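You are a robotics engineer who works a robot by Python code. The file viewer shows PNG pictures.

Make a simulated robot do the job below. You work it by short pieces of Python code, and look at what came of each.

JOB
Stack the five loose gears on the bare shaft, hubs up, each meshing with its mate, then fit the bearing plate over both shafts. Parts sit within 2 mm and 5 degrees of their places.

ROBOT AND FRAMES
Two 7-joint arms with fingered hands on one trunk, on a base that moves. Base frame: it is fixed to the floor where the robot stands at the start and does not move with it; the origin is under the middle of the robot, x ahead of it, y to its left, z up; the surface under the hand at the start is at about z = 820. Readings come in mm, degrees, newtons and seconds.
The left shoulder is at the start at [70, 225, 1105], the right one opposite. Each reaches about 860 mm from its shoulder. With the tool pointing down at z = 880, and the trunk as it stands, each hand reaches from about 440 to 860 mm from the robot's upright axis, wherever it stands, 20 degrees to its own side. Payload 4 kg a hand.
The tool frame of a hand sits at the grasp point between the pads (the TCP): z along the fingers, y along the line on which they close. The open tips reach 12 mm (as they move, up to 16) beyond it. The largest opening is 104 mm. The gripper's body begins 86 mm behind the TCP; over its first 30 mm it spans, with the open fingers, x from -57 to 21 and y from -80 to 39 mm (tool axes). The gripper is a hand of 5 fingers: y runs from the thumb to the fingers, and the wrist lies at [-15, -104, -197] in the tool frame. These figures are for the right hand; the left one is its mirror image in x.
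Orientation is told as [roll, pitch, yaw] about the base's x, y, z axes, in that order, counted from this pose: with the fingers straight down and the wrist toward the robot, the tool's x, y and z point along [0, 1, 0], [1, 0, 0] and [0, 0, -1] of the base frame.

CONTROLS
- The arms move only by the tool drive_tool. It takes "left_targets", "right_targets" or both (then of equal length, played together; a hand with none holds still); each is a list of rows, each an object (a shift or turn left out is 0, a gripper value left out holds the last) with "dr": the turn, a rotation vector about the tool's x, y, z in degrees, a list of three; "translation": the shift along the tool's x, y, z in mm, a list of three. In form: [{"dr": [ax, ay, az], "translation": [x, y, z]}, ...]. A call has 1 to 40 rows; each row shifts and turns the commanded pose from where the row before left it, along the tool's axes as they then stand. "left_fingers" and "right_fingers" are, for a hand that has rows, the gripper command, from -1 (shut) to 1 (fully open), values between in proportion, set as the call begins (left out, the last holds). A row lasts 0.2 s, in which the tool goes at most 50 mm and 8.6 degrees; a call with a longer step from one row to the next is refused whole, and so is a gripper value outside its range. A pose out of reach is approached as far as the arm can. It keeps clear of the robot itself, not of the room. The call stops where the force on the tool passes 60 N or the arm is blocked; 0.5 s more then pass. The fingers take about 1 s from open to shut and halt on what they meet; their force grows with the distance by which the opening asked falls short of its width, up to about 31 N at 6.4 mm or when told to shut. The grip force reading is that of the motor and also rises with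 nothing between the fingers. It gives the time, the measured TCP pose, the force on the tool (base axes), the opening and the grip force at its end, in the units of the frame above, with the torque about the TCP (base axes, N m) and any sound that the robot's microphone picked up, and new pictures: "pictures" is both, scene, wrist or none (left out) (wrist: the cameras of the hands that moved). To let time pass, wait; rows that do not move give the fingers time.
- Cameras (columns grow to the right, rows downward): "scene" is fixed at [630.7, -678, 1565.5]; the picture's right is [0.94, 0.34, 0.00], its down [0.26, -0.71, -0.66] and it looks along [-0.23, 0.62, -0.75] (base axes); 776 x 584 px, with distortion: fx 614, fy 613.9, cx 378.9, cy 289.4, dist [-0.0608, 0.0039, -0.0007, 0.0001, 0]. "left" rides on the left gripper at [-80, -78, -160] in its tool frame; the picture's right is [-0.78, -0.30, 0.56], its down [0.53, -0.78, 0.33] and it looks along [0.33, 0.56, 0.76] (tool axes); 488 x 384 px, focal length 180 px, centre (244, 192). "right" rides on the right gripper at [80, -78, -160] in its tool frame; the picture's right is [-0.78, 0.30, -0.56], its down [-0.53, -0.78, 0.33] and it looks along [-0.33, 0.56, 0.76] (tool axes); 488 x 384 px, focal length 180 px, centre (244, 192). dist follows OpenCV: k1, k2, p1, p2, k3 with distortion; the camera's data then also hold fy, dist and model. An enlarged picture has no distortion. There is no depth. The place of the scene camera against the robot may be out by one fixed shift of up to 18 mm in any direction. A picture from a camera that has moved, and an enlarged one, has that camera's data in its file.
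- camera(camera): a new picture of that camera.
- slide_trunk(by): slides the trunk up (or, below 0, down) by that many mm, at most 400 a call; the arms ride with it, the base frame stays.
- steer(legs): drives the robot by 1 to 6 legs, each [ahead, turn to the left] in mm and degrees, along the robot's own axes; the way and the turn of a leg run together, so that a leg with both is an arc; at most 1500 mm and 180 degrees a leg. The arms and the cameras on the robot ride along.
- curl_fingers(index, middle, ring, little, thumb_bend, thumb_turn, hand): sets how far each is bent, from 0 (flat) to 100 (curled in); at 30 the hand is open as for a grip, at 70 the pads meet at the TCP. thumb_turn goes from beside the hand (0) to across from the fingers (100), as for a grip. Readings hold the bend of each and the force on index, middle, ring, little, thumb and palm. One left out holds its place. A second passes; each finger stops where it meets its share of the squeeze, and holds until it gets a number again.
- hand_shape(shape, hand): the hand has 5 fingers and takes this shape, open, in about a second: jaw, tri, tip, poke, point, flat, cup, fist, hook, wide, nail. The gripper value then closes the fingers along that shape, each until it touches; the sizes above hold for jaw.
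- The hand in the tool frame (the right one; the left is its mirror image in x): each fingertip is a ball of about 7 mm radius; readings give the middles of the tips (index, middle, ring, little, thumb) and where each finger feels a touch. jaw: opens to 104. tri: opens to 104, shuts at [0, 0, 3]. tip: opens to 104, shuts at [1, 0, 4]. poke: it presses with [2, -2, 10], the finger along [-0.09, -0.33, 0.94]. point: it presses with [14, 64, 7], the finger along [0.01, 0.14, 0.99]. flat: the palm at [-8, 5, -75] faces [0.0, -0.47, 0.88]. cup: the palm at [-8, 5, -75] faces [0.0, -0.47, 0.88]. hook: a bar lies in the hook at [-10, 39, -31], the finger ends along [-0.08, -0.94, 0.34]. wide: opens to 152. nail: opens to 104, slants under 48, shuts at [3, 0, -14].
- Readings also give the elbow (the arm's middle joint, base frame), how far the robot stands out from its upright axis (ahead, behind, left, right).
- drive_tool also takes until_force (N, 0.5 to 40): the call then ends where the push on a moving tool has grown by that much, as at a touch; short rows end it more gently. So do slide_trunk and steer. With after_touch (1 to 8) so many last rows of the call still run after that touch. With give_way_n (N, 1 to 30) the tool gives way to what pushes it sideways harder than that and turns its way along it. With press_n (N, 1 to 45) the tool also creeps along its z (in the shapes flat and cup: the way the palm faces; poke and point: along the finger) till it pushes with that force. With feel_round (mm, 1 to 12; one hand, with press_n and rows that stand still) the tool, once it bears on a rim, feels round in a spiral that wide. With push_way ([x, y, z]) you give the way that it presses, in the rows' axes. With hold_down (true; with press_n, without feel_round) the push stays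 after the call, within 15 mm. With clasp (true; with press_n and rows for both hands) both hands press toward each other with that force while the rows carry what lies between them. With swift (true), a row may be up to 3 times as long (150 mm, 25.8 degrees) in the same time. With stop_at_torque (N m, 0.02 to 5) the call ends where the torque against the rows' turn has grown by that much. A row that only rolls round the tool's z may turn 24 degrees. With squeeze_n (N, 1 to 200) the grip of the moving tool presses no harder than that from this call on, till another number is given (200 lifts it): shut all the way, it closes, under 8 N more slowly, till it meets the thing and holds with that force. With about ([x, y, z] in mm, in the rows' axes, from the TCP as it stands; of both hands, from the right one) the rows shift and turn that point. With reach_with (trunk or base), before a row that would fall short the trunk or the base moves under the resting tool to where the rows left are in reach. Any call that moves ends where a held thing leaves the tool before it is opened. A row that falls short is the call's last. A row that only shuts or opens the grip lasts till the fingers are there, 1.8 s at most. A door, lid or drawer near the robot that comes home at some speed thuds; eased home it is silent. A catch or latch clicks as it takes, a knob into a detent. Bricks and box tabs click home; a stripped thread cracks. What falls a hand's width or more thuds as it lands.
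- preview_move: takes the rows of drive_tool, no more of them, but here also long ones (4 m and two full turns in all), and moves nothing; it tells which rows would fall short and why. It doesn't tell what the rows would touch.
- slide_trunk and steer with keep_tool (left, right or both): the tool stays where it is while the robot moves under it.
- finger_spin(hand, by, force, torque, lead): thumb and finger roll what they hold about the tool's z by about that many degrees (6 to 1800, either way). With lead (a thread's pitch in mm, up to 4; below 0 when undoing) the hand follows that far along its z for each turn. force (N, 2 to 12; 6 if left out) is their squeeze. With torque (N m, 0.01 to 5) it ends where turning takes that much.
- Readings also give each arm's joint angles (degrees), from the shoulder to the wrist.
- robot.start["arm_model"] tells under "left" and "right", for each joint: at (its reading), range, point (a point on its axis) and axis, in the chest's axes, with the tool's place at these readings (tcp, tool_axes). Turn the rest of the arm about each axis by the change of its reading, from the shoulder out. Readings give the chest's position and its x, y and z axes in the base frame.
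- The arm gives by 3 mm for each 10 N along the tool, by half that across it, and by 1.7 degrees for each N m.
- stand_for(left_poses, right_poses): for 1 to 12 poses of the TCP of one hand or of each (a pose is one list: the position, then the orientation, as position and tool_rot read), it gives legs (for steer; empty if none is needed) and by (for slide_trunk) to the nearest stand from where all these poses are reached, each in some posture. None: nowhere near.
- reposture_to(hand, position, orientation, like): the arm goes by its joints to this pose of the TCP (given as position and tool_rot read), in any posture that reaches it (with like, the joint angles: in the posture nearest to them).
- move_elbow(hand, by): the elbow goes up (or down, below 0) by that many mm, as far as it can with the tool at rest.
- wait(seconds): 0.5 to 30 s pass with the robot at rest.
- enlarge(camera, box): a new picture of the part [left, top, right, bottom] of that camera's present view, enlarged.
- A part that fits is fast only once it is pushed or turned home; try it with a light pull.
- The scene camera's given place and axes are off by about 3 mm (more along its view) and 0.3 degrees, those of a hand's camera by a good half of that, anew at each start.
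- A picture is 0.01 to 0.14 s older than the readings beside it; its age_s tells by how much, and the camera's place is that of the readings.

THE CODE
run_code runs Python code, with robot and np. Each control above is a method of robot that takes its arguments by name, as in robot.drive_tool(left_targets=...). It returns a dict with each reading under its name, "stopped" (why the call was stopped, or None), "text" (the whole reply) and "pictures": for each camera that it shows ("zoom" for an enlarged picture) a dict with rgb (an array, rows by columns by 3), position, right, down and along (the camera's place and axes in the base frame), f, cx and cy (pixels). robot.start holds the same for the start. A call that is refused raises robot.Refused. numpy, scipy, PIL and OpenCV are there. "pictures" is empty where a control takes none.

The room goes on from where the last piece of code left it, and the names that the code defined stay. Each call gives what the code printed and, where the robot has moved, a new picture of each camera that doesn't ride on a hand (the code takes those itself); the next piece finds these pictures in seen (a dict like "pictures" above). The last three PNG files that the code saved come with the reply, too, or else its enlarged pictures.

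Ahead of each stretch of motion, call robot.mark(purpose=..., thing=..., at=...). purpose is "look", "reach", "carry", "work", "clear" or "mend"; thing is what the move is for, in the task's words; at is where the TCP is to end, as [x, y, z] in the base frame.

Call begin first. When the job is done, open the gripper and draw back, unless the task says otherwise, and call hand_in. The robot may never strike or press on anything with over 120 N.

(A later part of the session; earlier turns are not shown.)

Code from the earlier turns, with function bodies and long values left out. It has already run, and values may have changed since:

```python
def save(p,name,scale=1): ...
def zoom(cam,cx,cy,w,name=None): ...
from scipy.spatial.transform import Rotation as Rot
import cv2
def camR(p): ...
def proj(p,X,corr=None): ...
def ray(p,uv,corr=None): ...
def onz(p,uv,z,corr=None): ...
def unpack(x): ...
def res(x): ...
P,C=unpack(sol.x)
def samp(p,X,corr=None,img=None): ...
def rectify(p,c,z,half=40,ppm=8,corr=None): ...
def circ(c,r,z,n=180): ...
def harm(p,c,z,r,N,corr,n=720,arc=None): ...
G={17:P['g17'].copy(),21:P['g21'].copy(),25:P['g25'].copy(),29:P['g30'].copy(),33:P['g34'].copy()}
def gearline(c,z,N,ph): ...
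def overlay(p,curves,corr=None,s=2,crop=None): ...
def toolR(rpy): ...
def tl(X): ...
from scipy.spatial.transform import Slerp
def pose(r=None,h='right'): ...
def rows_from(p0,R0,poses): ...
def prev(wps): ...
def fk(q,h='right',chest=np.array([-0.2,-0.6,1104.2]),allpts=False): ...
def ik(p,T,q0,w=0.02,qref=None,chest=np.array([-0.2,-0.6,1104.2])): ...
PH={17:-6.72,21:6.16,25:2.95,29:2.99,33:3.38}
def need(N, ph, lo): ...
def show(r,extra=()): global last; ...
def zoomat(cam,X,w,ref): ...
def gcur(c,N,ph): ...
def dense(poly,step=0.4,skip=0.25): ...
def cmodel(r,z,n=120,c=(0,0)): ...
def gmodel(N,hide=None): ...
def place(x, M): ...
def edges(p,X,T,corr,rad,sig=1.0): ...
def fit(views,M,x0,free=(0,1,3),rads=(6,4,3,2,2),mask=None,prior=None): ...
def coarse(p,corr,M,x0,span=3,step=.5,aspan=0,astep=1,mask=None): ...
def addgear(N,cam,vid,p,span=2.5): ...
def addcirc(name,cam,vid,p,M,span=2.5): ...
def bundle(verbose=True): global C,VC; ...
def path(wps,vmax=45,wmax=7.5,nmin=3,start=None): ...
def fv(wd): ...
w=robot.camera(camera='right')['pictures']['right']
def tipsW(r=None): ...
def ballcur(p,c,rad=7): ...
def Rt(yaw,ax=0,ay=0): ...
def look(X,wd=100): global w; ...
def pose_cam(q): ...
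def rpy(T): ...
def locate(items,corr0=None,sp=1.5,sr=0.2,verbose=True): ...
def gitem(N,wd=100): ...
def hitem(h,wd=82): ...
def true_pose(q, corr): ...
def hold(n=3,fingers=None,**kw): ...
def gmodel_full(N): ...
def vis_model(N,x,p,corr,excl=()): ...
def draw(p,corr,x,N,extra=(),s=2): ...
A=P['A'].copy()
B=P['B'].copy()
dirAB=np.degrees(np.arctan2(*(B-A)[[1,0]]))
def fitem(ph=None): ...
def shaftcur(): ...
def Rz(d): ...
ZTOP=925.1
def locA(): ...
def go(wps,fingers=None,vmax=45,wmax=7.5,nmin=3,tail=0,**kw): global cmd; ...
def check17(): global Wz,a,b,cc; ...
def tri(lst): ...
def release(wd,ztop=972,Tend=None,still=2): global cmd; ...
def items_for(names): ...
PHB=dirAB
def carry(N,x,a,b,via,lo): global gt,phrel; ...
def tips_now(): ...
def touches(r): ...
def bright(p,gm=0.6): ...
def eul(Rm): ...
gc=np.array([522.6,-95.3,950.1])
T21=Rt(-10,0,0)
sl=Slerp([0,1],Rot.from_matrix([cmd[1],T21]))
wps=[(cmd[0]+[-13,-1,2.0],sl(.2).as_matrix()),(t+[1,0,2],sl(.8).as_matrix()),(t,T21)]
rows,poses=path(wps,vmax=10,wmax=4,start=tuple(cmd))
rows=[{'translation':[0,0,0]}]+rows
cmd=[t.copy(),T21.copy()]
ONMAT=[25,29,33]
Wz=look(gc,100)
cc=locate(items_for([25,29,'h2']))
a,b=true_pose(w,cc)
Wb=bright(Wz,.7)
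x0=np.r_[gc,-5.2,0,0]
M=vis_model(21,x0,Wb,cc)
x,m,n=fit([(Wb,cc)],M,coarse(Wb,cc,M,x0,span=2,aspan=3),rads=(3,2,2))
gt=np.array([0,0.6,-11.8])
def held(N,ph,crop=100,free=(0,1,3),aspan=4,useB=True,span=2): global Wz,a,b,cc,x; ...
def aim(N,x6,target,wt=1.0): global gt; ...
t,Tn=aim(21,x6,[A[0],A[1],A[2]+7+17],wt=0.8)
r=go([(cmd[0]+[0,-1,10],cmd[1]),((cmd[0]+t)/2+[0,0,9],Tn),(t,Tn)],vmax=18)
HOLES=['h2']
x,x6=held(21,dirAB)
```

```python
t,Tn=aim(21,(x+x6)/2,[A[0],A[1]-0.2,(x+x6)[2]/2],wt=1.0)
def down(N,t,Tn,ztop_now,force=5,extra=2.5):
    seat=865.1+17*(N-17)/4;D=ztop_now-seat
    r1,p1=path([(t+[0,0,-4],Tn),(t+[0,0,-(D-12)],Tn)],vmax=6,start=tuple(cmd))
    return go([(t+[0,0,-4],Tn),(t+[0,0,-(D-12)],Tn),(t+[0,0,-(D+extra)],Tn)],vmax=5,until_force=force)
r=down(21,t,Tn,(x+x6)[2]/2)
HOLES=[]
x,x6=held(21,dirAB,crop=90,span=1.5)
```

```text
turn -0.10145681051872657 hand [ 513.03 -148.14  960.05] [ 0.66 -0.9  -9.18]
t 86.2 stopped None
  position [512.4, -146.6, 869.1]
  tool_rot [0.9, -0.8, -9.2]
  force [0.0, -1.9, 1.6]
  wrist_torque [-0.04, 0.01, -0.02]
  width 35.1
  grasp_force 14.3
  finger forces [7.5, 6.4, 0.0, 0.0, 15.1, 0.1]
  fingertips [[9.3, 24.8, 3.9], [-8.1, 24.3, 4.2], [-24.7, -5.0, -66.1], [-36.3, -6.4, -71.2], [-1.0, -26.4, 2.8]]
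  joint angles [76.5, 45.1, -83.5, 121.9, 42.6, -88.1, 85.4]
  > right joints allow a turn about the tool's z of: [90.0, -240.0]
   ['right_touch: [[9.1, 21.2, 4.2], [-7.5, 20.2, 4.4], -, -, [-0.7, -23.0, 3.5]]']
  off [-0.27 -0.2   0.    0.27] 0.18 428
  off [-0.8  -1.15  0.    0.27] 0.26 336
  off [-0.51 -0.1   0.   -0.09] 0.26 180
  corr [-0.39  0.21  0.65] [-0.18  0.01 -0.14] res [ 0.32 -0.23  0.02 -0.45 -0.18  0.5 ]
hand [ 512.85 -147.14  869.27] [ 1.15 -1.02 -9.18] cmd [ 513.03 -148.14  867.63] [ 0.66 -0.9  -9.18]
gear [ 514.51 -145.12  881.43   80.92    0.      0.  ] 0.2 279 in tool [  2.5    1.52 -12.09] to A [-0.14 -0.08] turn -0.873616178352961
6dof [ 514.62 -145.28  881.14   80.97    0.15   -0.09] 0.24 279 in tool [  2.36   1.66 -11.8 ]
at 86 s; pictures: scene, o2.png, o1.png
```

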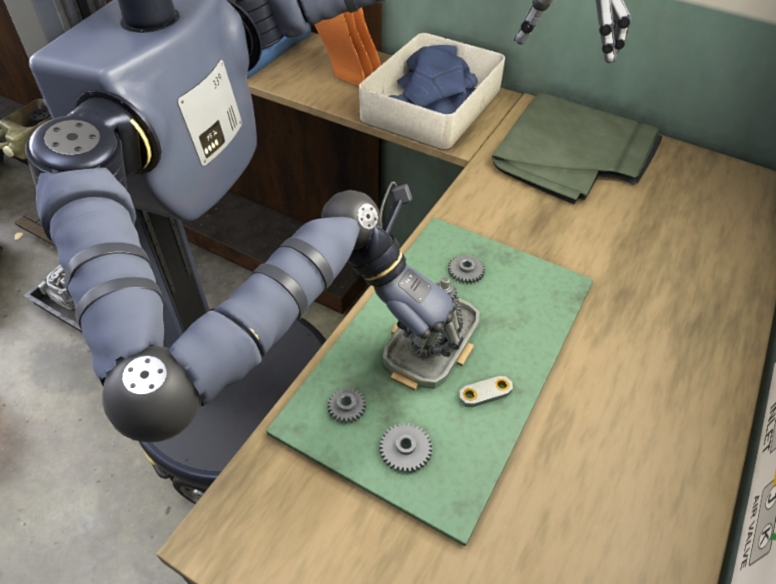

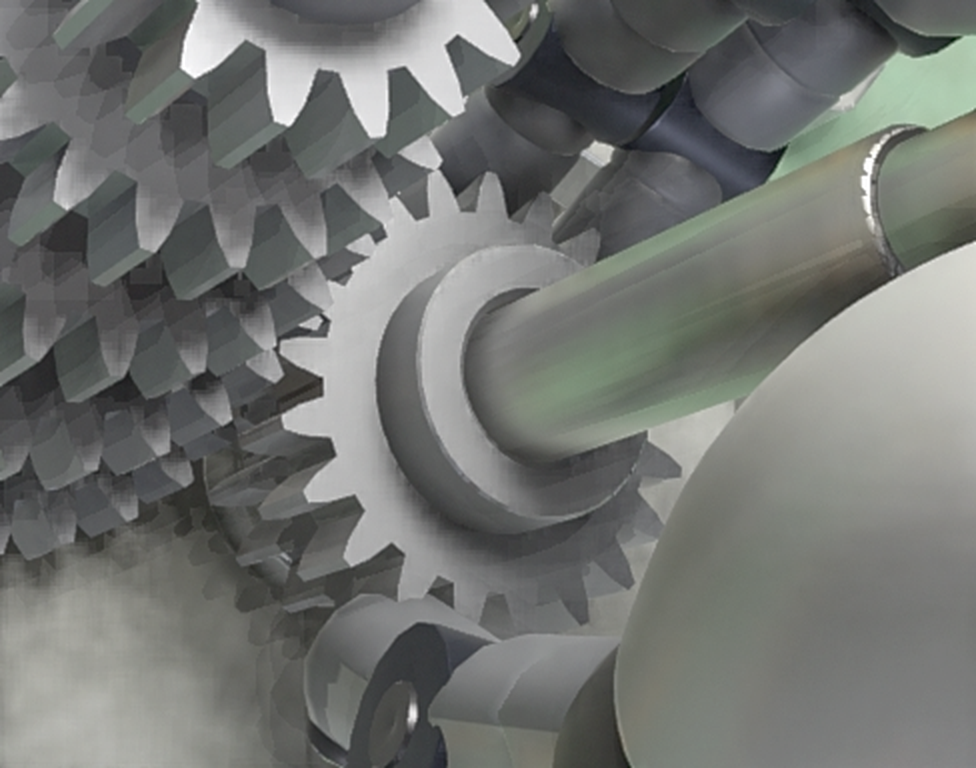

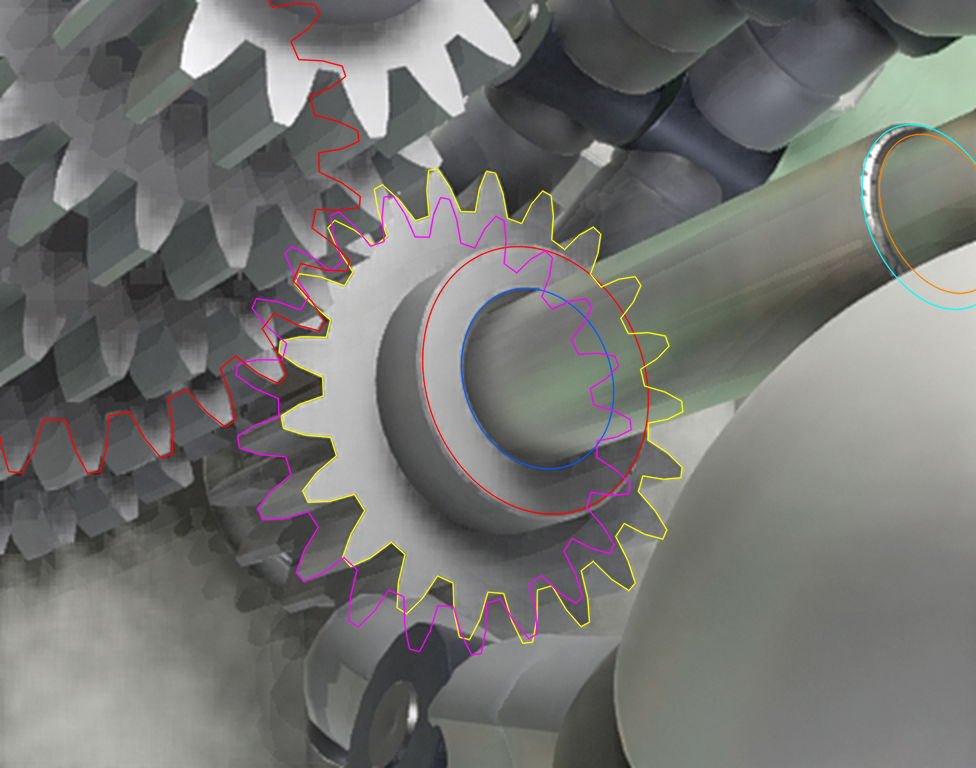

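```python
robot.mark(purpose='clear',thing='21-tooth gear on the shaft',at=[513,-148,972])
cmd[0][2]+=0
r=release(47,still=1)
Wz=look([A[0],A[1],880],82);save(Wz,'o3.png',2)
TILT={25:9.6,29:8.9,33:8.2};GV={25:np.array([1.0,-6.3,-2.6]),29:np.array([1.0,-8.3,-2.3]),33:np.array([1.0,-10.3,-2.1])}
N=25;g=G[N];Tp=Rt(-15,TILT[N],0)
tg=g-Tp@GV[N]-np.array([-0.3,0.7,0])
robot.mark(purpose='reach',thing='25-tooth gear',at=[float(v) for v in tg])
wps=[([485,-200,966],Rt(-11,2,0)),(tg+[4,8,50],Rt(-14.5,TILT[N]-1,0)),(tg+[0,0,13],Tp)]
print(robot.preview_move(right_targets=path(wps,vmax=40,start=tuple(cmd))[0])['text'])
r=go(wps,vmax=40,fingers=fv(44))
def see(N,others,crop=110,aspan=2,span=3):
    global Wz,cc,a,b,x,M
    Wz=look(G[N]-[0,0,8],crop)
    its=items_for(others)
    cc=locate(its) if len(its)>=2 else C['r']
    a,b=true_pose(w,cc);print('hand',a,rpy(b),'cmd',cmd[0])
    Wb=bright(Wz,.7);x0=np.r_[G[N],PH[N],0,0];M=vis_model(N,x0,Wb,cc)
    x,m,n=fit([(Wb,cc)],M,coarse(Wb,cc,M,x0,span=span,aspan=aspan),rads=(3,2,2));print('gear',x,round(m,2),n,'in tool',b.T@(x[:3]-a))
    save(draw(Wb,cc,x,N),'o1.png');save(w,'w.png',2)
    return x
x=see(25,['B','h1','h2',33])
```

```text
t 89.3 stopped None
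  position [511.7, -148.2, 972.1]
  tool_rot [0.9, -0.7, -9.1]
  force [0.0, 0.1, 0.7]
  wrist_torque [0.01, 0.0, 0.03]
  width 47.8
  grasp_force 0.1
  finger forces [0.0, 0.0, 0.0, 0.0, 0.0, 0.1]
  fingertips [[8.9, 30.8, 3.8], [-9.1, 31.3, 3.8], [-25.3, -7.5, -55.1], [-37.6, -8.1, -62.0], [0.1, -31.2, 2.9]]
  joint angles [87.5, 44.2, -75.2, 121.8, 57.4, -96.8, 80.9]
  > right joints allow a turn about the tool's z of: [120.0, -230.0]
every row is in reach
right fingertips at the last pose, as now bent (base frame): [[478.0, -273.0, 851.0], [474.0, -291.0, 851.0], [443.0, -299.0, 915.0], [440.0, -311.0, 922.0], [416.0, -266.0, 862.0]]
t 91.3 stopped None
  position [447.9, -274.5, 860.0]
  tool_rot [0.4, 9.5, -15.1]
  force [-0.1, -0.5, 1.2]
  wrist_torque [0.02, 0.0, -0.01]
  width 44.3
  grasp_force 0.0
  finger forces [0.0, 0.1, 0.0, 0.0, 0.1, 0.0]
  fingertips [[9.6, 29.2, 3.6], [-9.2, 28.6, 3.7], [-25.3, -7.5, -55.1], [-36.4, -8.0, -61.9], [-0.3, -29.9, 2.8]]
  joint angles [72.0, 69.4, -77.9, 129.3, 55.5, -82.7, 75.9]
  > right joints allow a turn about the tool's z of: [100.0, -230.0]
   []
  off [-0.86 -0.32  0.    0.  ] 0.38 120
  off [-0.38  0.03  0.    0.  ] 0.31 108
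  off [-0.35 -0.55  0.    0.14] 0.19 394
  corr [ 1.25  0.75 -0.2 ] [ 0.14 -0.03 -0.11] res [-0.16 -1.67  0.15  1.12 -0.03  0.62]
hand [ 446.67 -272.45  860.57] [  0.16   9.58 -15.03] cmd [ 447.15 -274.22  860.67]
gear [ 441.7  -271.14  851.29    3.06    0.      0.  ] 0.23 388 in tool [-0.05 -3.52 10.01]
at 91 s; pictures: scene, o3.png, o1.png, w.png
```

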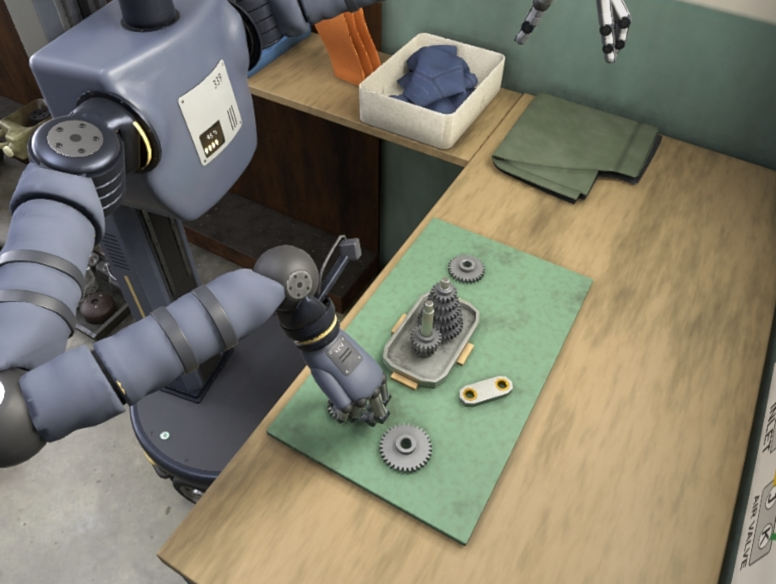

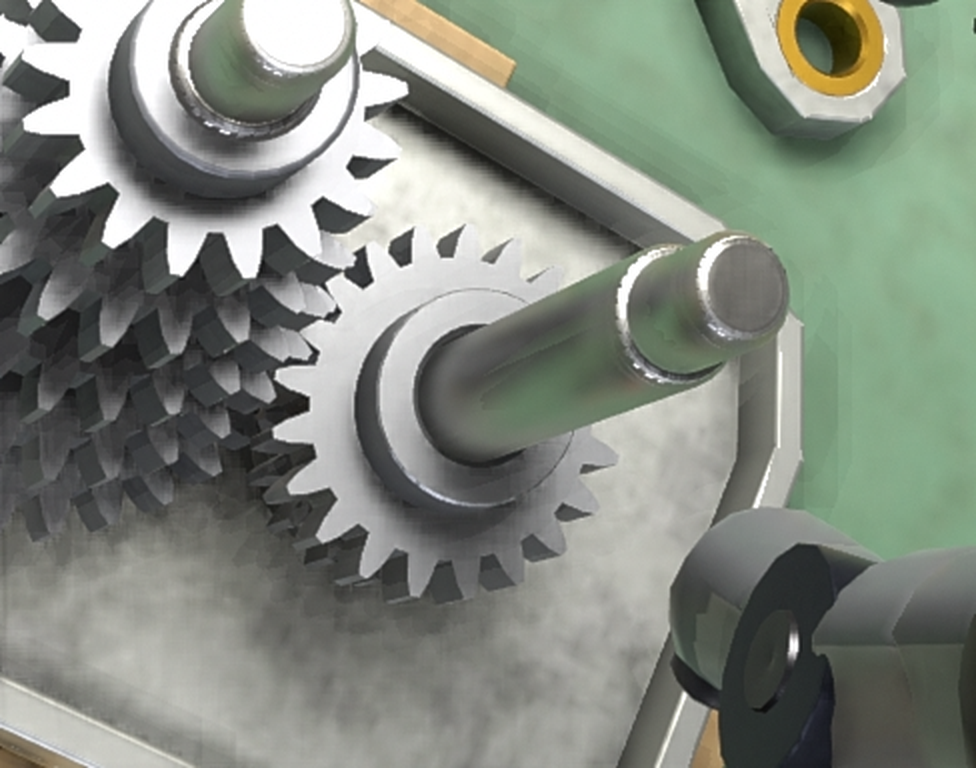

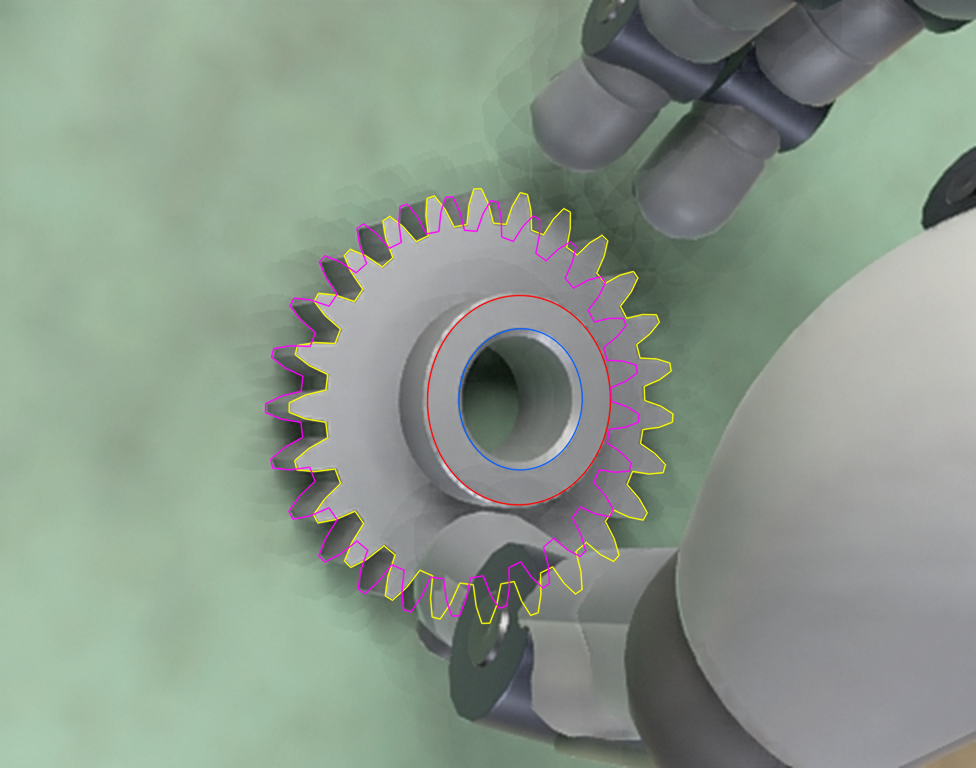

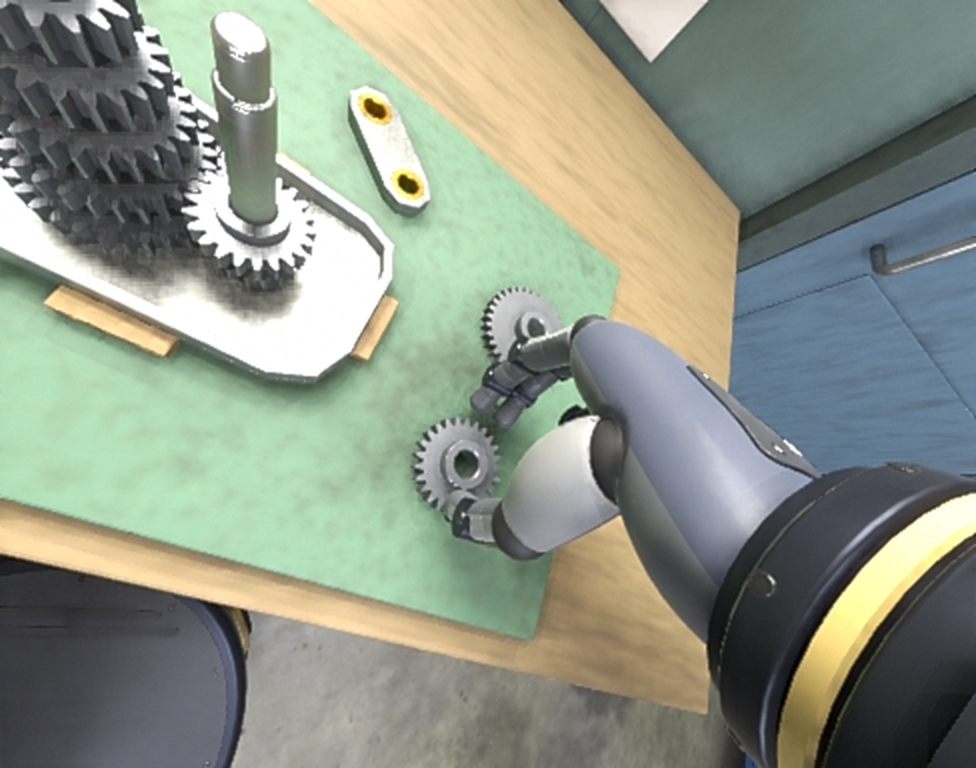

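```python
def pick(N,Tp,others,sq=12):
    global cmd
    gv=GV[N]+[0,0.8,0]
    d=x[:3]-b@gv-a;print('shift',d)
    t=cmd[0]+d
    r=go([(t+[0,0,8],Tp),(t+[0,0,-3],Tp)],vmax=3.5,until_force=3)
    r=hold(6,fingers=-1,squeeze_n=sq,press_n=3);touches(r)
    return r
r=pick(25,Tp,['h1','h2',33])
x=see(25,['h1','h2',33],aspan=4)
```

```text
shift [ -0.41  -0.94 -12.77]
t 93.0 stopped stopped in row 6 (right hand): the force on the tool changed by as much as was asked; the commanded pose now lies on the row's line, as far along as the tool got
  position [447.7, -276.1, 848.6]
  tool_rot [0.4, 9.4, -15.1]
  force [-0.7, -0.1, 0.0]
  wrist_torque [0.0, 0.0, -0.02]
  width 44.5
  grasp_force 0.1
  finger forces [0.5, 0.0, 0.0, 0.0, 0.0, 0.0]
  fingertips [[9.6, 29.2, 3.6], [-9.2, 28.6, 3.7], [-25.3, -7.5, -55.1], [-36.4, -8.0, -61.9], [-0.3, -29.9, 2.8]]
  joint angles [70.4, 69.5, -78.6, 129.0, 53.6, -81.3, 76.2]
  > right joints allow a turn about the tool's z of: [100.0, -230.0]
  > stopped in row 6 (right hand): the force on the tool changed by as much as was asked; the commanded pose now lies on the row's line, as far along as the tool got
   ['right_touch: [[9.3, 30.2, 11.9], -, -, -, -]']
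  !! stopped, cmd [ 446.74 -275.16  848.6 ]
t 95.3 stopped None
  position [446.1, -274.4, 847.6]
  tool_rot [0.3, 9.2, -15.1]
  force [-0.4, -1.6, 3.3]
  wrist_torque [-0.05, -0.02, -0.07]
  width 33.7
  grasp_force 12.1
  finger forces [5.6, 6.3, 0.0, 0.0, 11.5, 0.1]
  fingertips [[8.3, 24.1, 3.9], [-9.2, 23.5, 4.7], [-25.6, -5.9, -64.7], [-36.4, -4.3, -69.6], [-0.1, -24.8, 3.1]]
  joint angles [70.2, 69.6, -78.6, 129.0, 53.5, -81.3, 76.3]
  > right joints allow a turn about the tool's z of: [100.0, -230.0]
    ['right_touch: [[9.2, 19.6, 5.0], [-7.1, 19.7, 5.3], -, -, [1.3, -21.3, 3.5]]'] [57.0, 58.0, 100.0, 100.0, 56.0, 100.0]
  off [ 0.15 -0.02  0.    0.  ] 0.44 120
  off [0.6  0.33 0.   0.  ] 0.36 110
  off [ 0.5  -0.14  0.    0.12] 0.15 384
  corr [ 0.41  0.55 -0.04] [ 0.18 -0.04 -0.08] res [-0.28 -1.42  0.19  0.95  0.09  0.59]
hand [ 446.26 -274.02  848.43] [  0.14   9.5  -15.14] cmd [ 446.74 -275.16  848.6 ]
gear [ 441.12 -270.97  851.29    3.17    0.      0.  ] 0.25 368 in tool [ 1.61 -6.15 -1.87]
at 95 s; pictures: scene, o1.png, w.png
```

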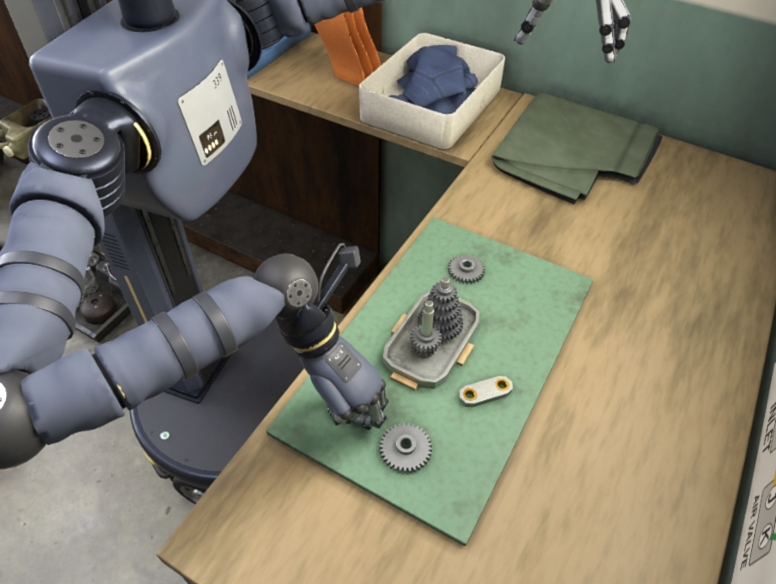

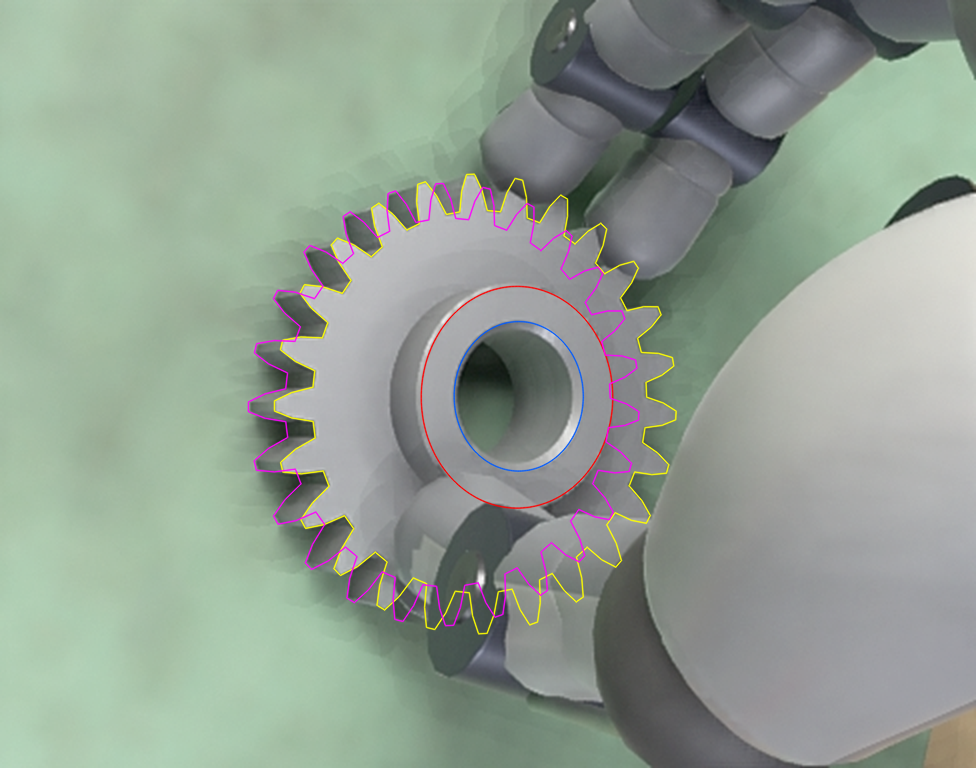

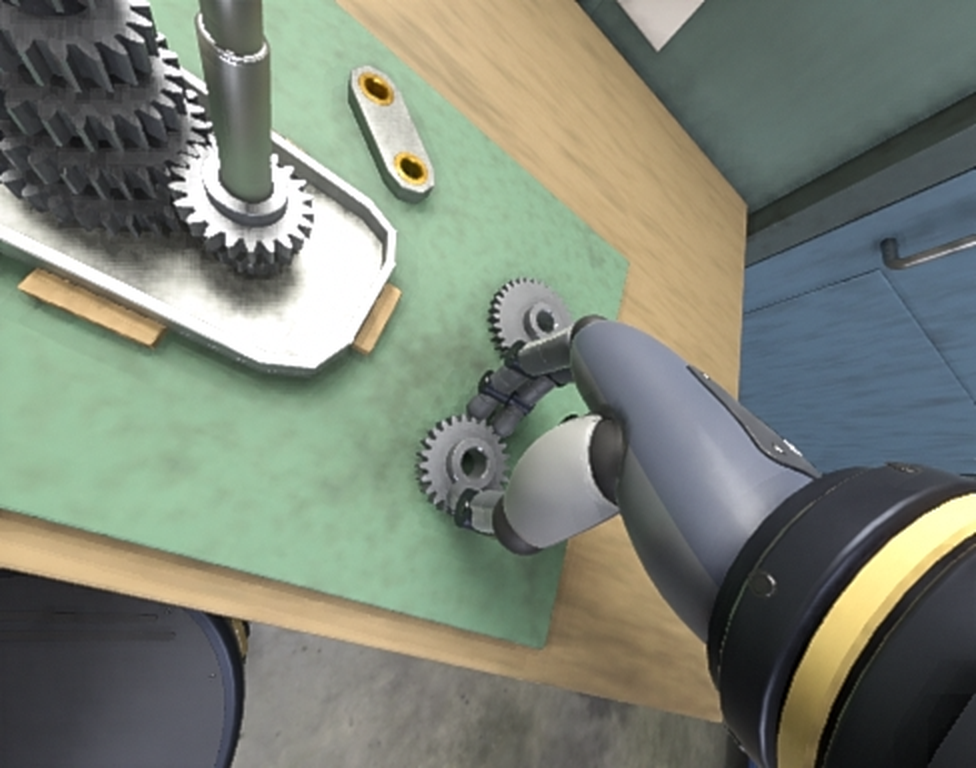

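```python
def press_lift(N,lift=20,pn=9):
    global cmd,gt
    r=hold(4,press_n=pn);touches(r)
    see(N,OTH,aspan=3,span=2)
    gt=b.T@(x[:3]-a)
    cmd[0][2]=a[2]-0.3*r['right_force'][2]-1
    robot.mark(purpose='carry',thing=f'{N}-tooth gear to the bare shaft',at=[520,-147,float(861.5+17*(N-17)/4)])
    return go([(cmd[0]+[0,0,lift],cmd[1])],vmax=5)
OTH=['h1','h2',33]
r=press_lift(25)
ONMAT=[29,33];HOLES=['h1','h2']
ph=x[3]
def held(N,ph,others,crop=110,aspan=3,span=2):
    global cc,a,b,Wz,x,x6
    Wz=look(cmd[0]+cmd[1]@gt-[0,0,8],crop)
    its=items_for(others)
    cc=locate(its) if len(its)>=2 else C['r']
    a,b=true_pose(w,cc);print('hand',a,rpy(b),'cmd',cmd[0],rpy(cmd[1]))
    Wb=bright(Wz,.7)
    x0=np.r_[a+b@gt,ph,0,0];M=vis_model(N,x0,Wb,cc)
    x,m,n=fit([(Wb,cc)],M,coarse(Wb,cc,M,x0,span=span,aspan=aspan),rads=(3,2,2))
    print('gear',x,round(m,2),n,'in tool',b.T@(x[:3]-a),'to A',A[:2]-x[:2],'turn',need(N,x[3],-180/N))
    x6,m,n=fit([(Wb,cc)],M,x,free=range(6),rads=(4,3,2,2,2));print('6dof',x6,round(m,2),n,'in tool',b.T@(x6[:3]-a))
    save(Wb,'o2.png',2);save(draw(Wb,cc,x6,N,shaftcur()[:2]+[gearline(B,ZTOP-68+17*(N-17)/4,50-N,PHB+180+180/(50-N))]),'o1.png')
    return x,x6
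x,x6=held(25,ph,OTH)
```

```text
t 96.3 stopped None
  position [446.0, -274.2, 847.3]
  tool_rot [0.3, 9.2, -15.1]
  force [1.0, -2.7, 8.3]
  wrist_torque [0.06, 0.08, -0.06]
  width 33.8
  grasp_force 12.0
  finger forces [6.7, 7.0, 0.1, 0.1, 15.6, 0.0]
  fingertips [[8.3, 24.1, 3.9], [-9.2, 23.5, 4.7], [-25.0, -5.1, -64.6], [-36.9, -6.6, -71.9], [-0.1, -24.8, 3.1]]
  joint angles [70.1, 69.6, -78.5, 129.0, 53.3, -81.1, 76.4]
  > right joints allow a turn about the tool's z of: [100.0, -230.0]
    ['right_touch: [[9.3, 20.5, 5.9], [-6.6, 19.1, 5.0], -, -, [2.9, -23.1, 6.1]]'] [57.0, 58.0, 100.0, 100.0, 56.0, 100.0]
  off [0.55 0.57 0.   0.  ] 0.48 114
  off [0.5  0.39 0.   0.  ] 0.46 113
  off [ 0.4  -0.03  0.    0.11] 0.18 388
  corr [-0.26 -0.89 -0.61] [-0.09  0.07 -0.01] res [ 0.87  0.74 -0.52 -0.53 -0.43 -0.24]
hand [ 446.37 -274.73  847.5 ] [  0.39   9.29 -14.92] cmd [ 446.74 -275.16  848.6 ]
gear [ 441.18 -271.45  851.29    3.48    0.      0.  ] 0.23 370 in tool [ 1.86 -6.4  -2.78]
t 98.2 stopped stopped in row 5 (right hand): the held thing left the tool; the commanded pose is now the measured one
  position [446.8, -275.1, 864.3]
  tool_rot [0.3, 9.3, -15.0]
  force [-0.8, -0.4, 0.2]
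  wrist_torque [-0.02, 0.01, 0.03]
  width 13.4
  grasp_force 0.1
  finger forces [0.0, 0.0, 0.1, 0.0, 0.0, 0.0]
  fingertips [[8.8, 14.9, 3.6], [-9.3, 13.2, 4.1], [-25.2, -6.4, -56.1], [-35.8, -9.3, -61.3], [-0.4, -13.8, 2.6]]
  joint angles [71.7, 69.7, -76.9, 129.5, 56.0, -83.2, 75.5]
  > right joints allow a turn about the tool's z of: [100.0, -230.0]
  > stopped in row 5 (right hand): the held thing left the tool; the commanded pose is now the measured one
   []
  !! stopped, cmd [ 446.74 -275.16  864.01]
  off [-0.01 -0.12  0.    0.  ] 0.28 120
  off [0.14 0.01 0.   0.  ] 0.43 120
  off [0.43 0.26 0.   0.11] 0.24 388
  corr [-0.28  0.5   0.64] [ 0.11 -0.04 -0.04] res [-0.35 -1.    0.18  0.63  0.22  0.49]
hand [ 446.3  -273.68  863.7 ] [  0.21   9.52 -14.98] cmd [ 446.74 -275.16  864.01] [  0.    9.6 -15. ]
gear [ 438.91 -268.32  867.5     4.32    0.      0.  ] 0.5 184 in tool [ 3.28 -9.03 -2.33] to A [ 75.45 123.12] turn 3.7231872997749074
6dof [ 438.84 -269.37  865.38    4.61   -0.36   -0.66] 0.44 189 in tool [ 2.24 -8.48 -0.28]
at 98 s; pictures: scene, w.png, o2.png, o1.png
```

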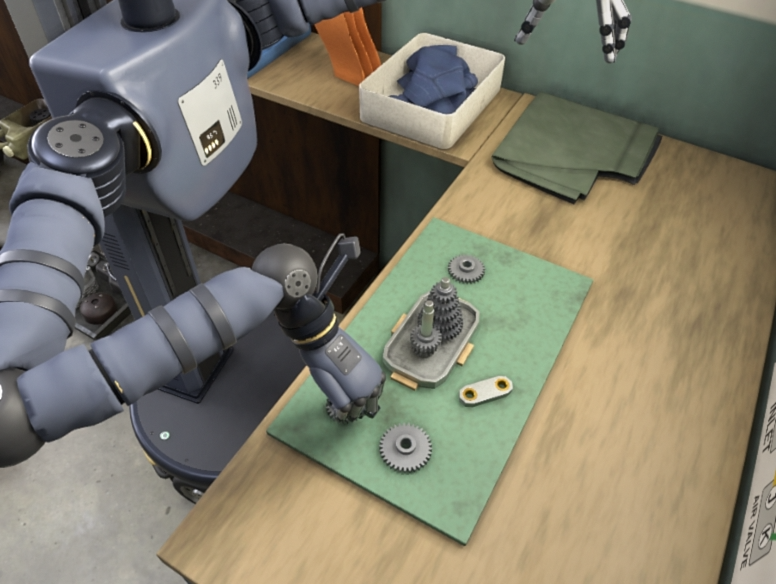

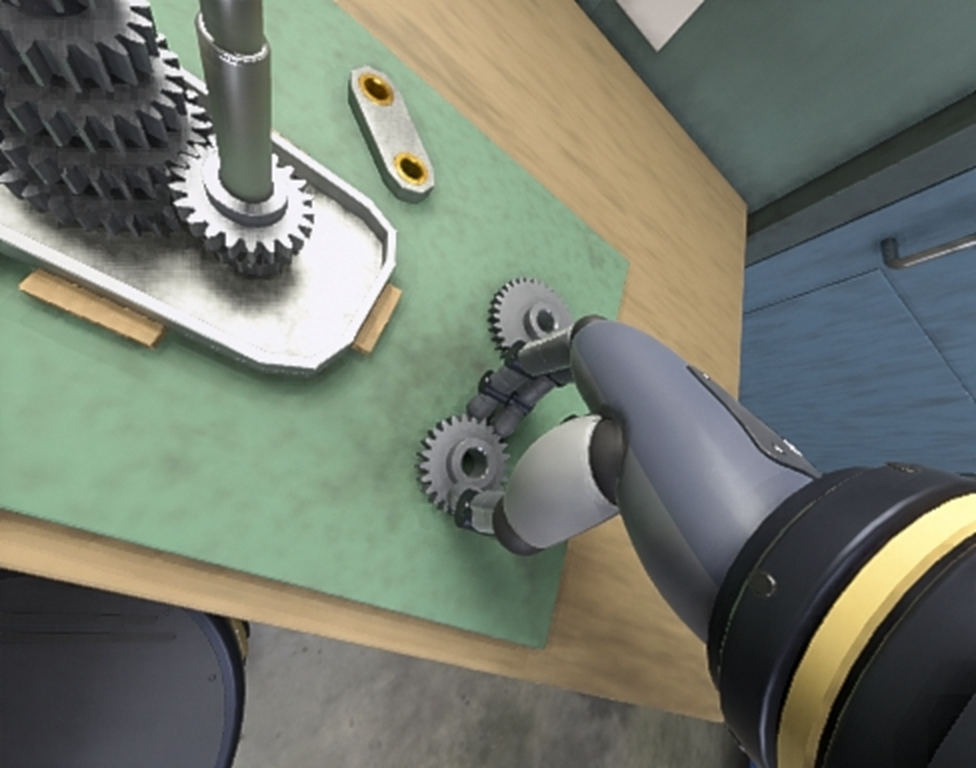

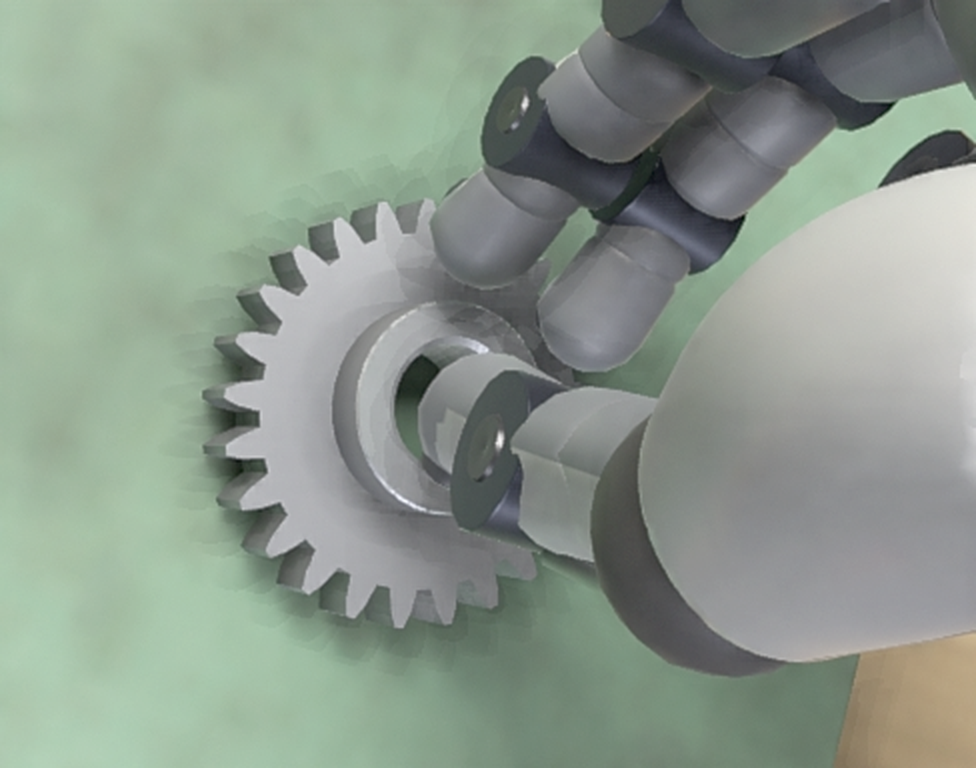

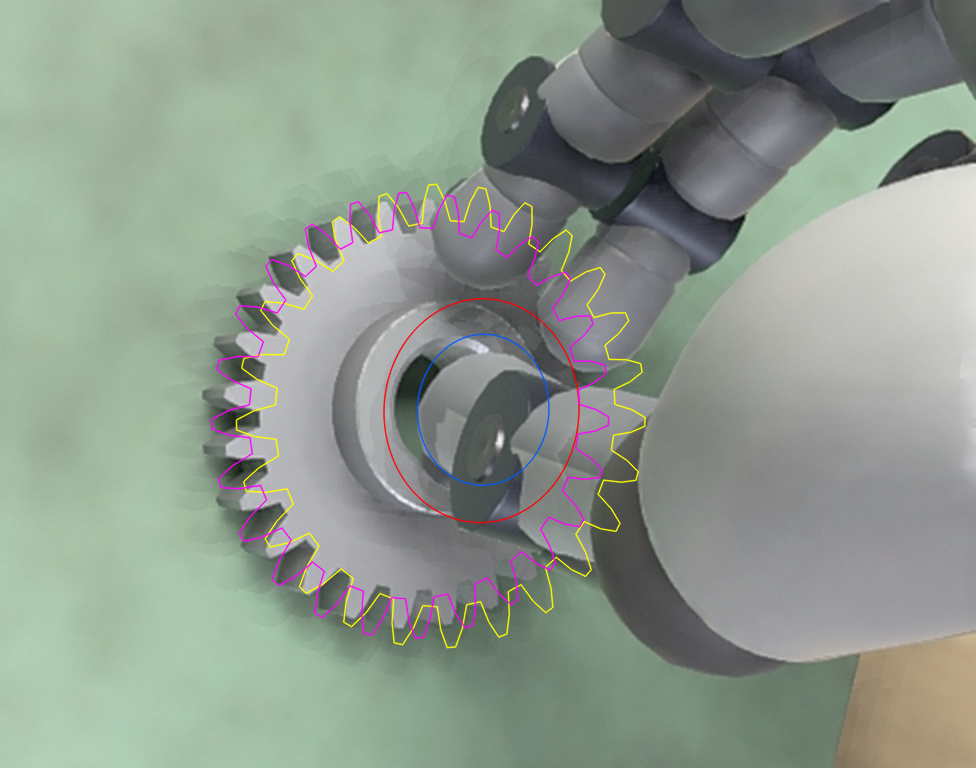

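```python
old=np.array([441.18,-271.45])
x=see(25,OTH,aspan=7,span=6)
print('shift in hand axes (x,y)',b.T@np.r_[x[:2]-old,0])
G[25]=x[:3].copy();PH[25]=x[3]
Sz=zoomat('scene',x[:3],130,seen['scene']);save(bright(Sz),'o2.png',1.5)
```

```text
off [-0.06 -0.12  0.    0.  ] 0.47 120
  off [0.14 0.01 0.   0.  ] 0.42 120
  off [0.44 0.26 0.   0.12] 0.24 388
  corr [-0.25  0.52  0.68] [ 0.12 -0.03 -0.04] res [-0.26 -1.14  0.11  0.72  0.19  0.56]
hand [ 446.3  -273.66  863.72] [  0.21   9.53 -14.99] cmd [ 446.74 -275.16  864.01]
gear [ 439.9  -272.27  851.29   -2.57    0.      0.  ] 0.23 313 in tool [-0.36 -4.4  13.35]
shift in hand axes (x,y) [-1.12 -1.01  0.17]
at 98 s; pictures: o1.png, w.png, o2.png
```

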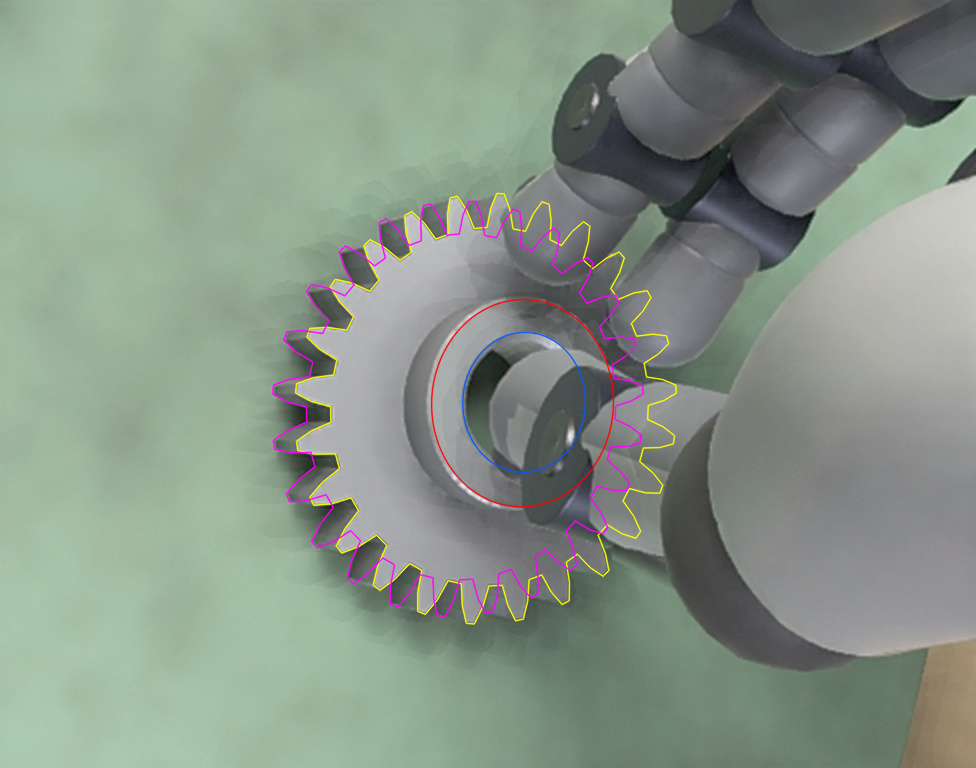

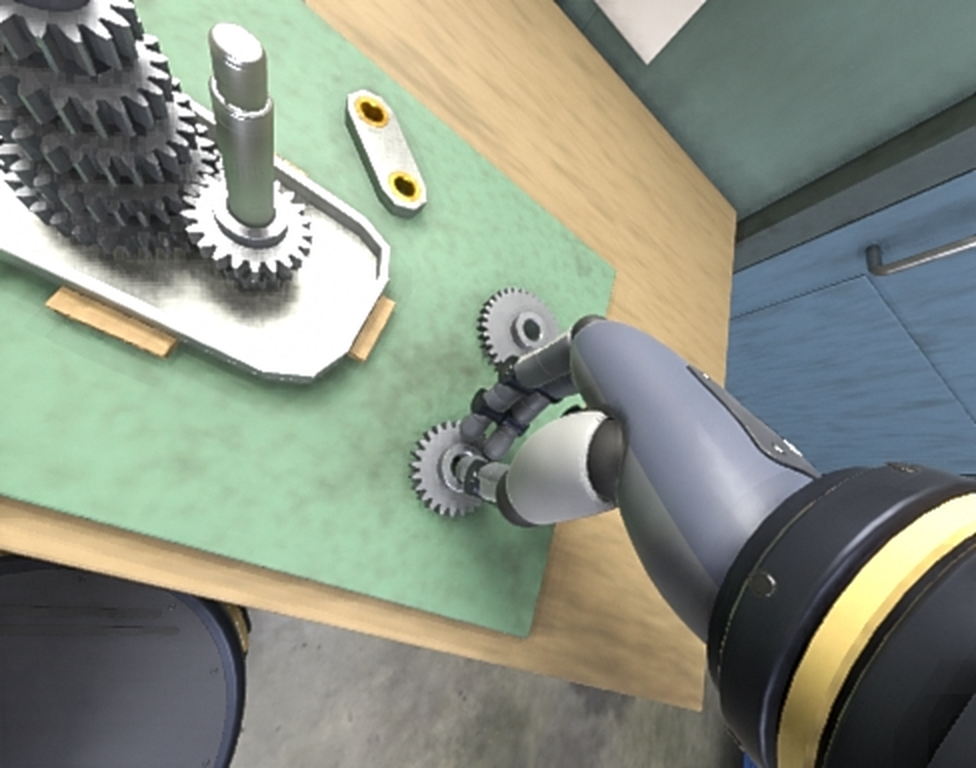

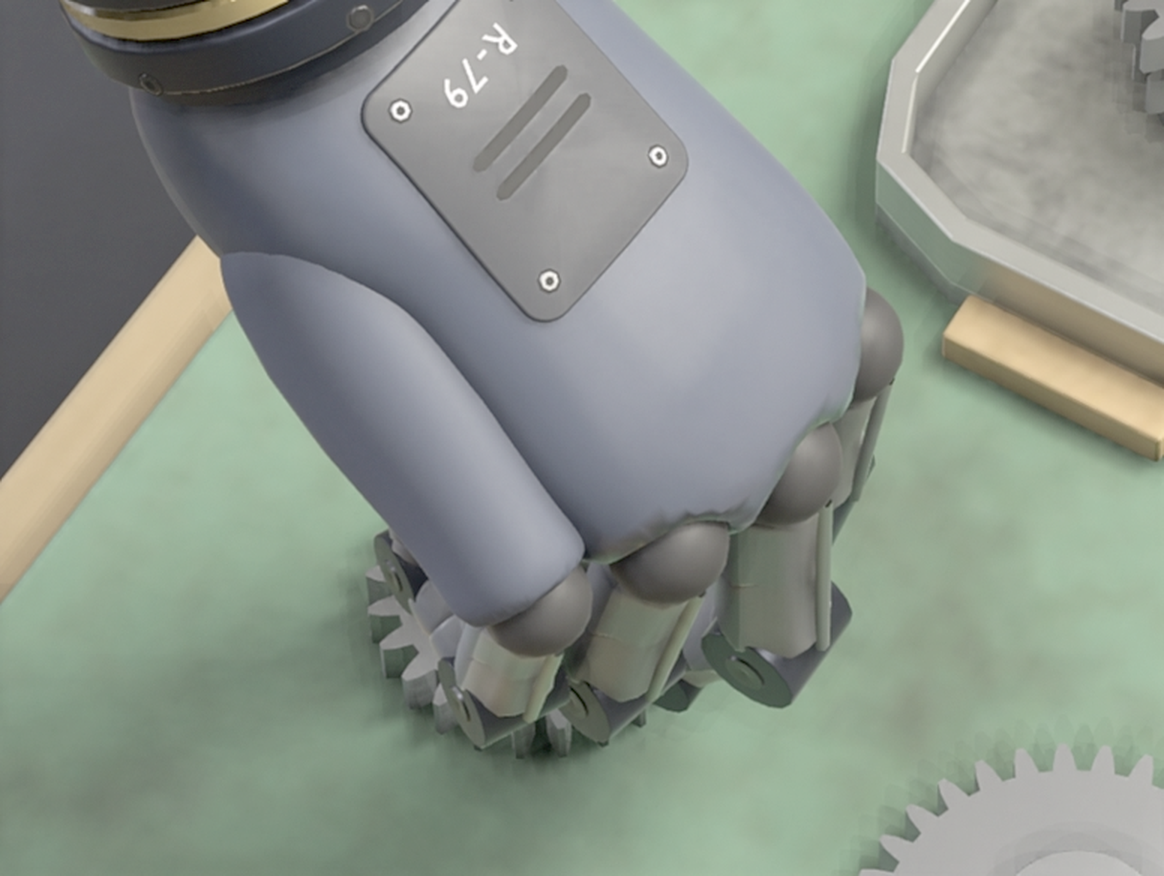

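```python
E1=zoom('scene',300,400,130);E2=zoom('scene',410,250,130);E3=zoom('scene',330,470,130)
save(E1,'o1.png');save(E2,'o2.png')
def mat_edge(p,c0,dirv,length,z=834.3,half=25):
    """points of the mat's top edge: across the line through c0, where green ends"""
    dirv=np.array(dirv,float);dirv/=np.linalg.norm(dirv);nv=np.array([-dirv[1],dirv[0]]);out=[]
    for s in np.linspace(-length,length,15):
        u=np.arange(-half,half,0.1);X=np.c_[c0[0]+s*dirv[0]+u*nv[0],c0[1]+s*dirv[1]+u*nv[1],np.full(len(u),z)]
        uv=proj(p,X,C['s'])
        if uv.min()<2 or uv[:,0].max()>774 or uv[:,1].max()>582: continue
        v=samp(p,X,C['s']);gr=(v[:,1]-v[:,0]>12)&(v[:,1]>110)
        if gr[:20].all() and not gr.all(): out.append(X[np.argmin(gr)])
    return np.array(out)
sc=robot.start['pictures']['scene']
def sc_on(uv,z):
    K=np.array([[sc['f'],0,sc['cx']],[0,sc['fy'],sc['cy']],[0,0,1]]);q=cv2.undistortPoints(np.array([[uv]],float),K,sc['dist'],P=K)[0,0]
    return onz(sc,q,z,C['s'])
cs=[sc_on(uv,834.3) for uv in [(434,219),(594,278),(467,541),(268,432)]];print(np.array(cs))
dn=(cs[0]-cs[3])[:2]
e1=mat_edge(E1,(cs[3]+0.15*(cs[0]-cs[3])),dn,50);e2=mat_edge(E2,(cs[3]+0.85*(cs[0]-cs[3])),dn,50)
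pts=np.vstack([e1,e2]);co=np.polyfit(pts[:,1],pts[:,0],1);print('near edge x=',co,np.abs(np.polyval(co,pts[:,1])-pts[:,0]).max(),len(pts),np.degrees(np.arctan(co[0])))
for N in (25,29,33): print(N,G[N],np.polyval(co,G[N][1]))
```

```text
[[ 441.14  142.25  834.3 ]
 [ 732.91   97.34  834.3 ]
 [ 645.86 -392.27  834.3 ]
 [ 355.71 -344.52  834.3 ]]
near edge x= [  0.18 412.89] 0.08364453094867486 21 10.025587120068858
25 [ 439.9  -272.27  851.29] 364.756996521591
29 [529.81  38.15 851.29] 419.63435725256835
33 [ 538.5  -303.44  851.29] 359.2464141787361
at 98 s; pictures: o1.png, o2.png
```

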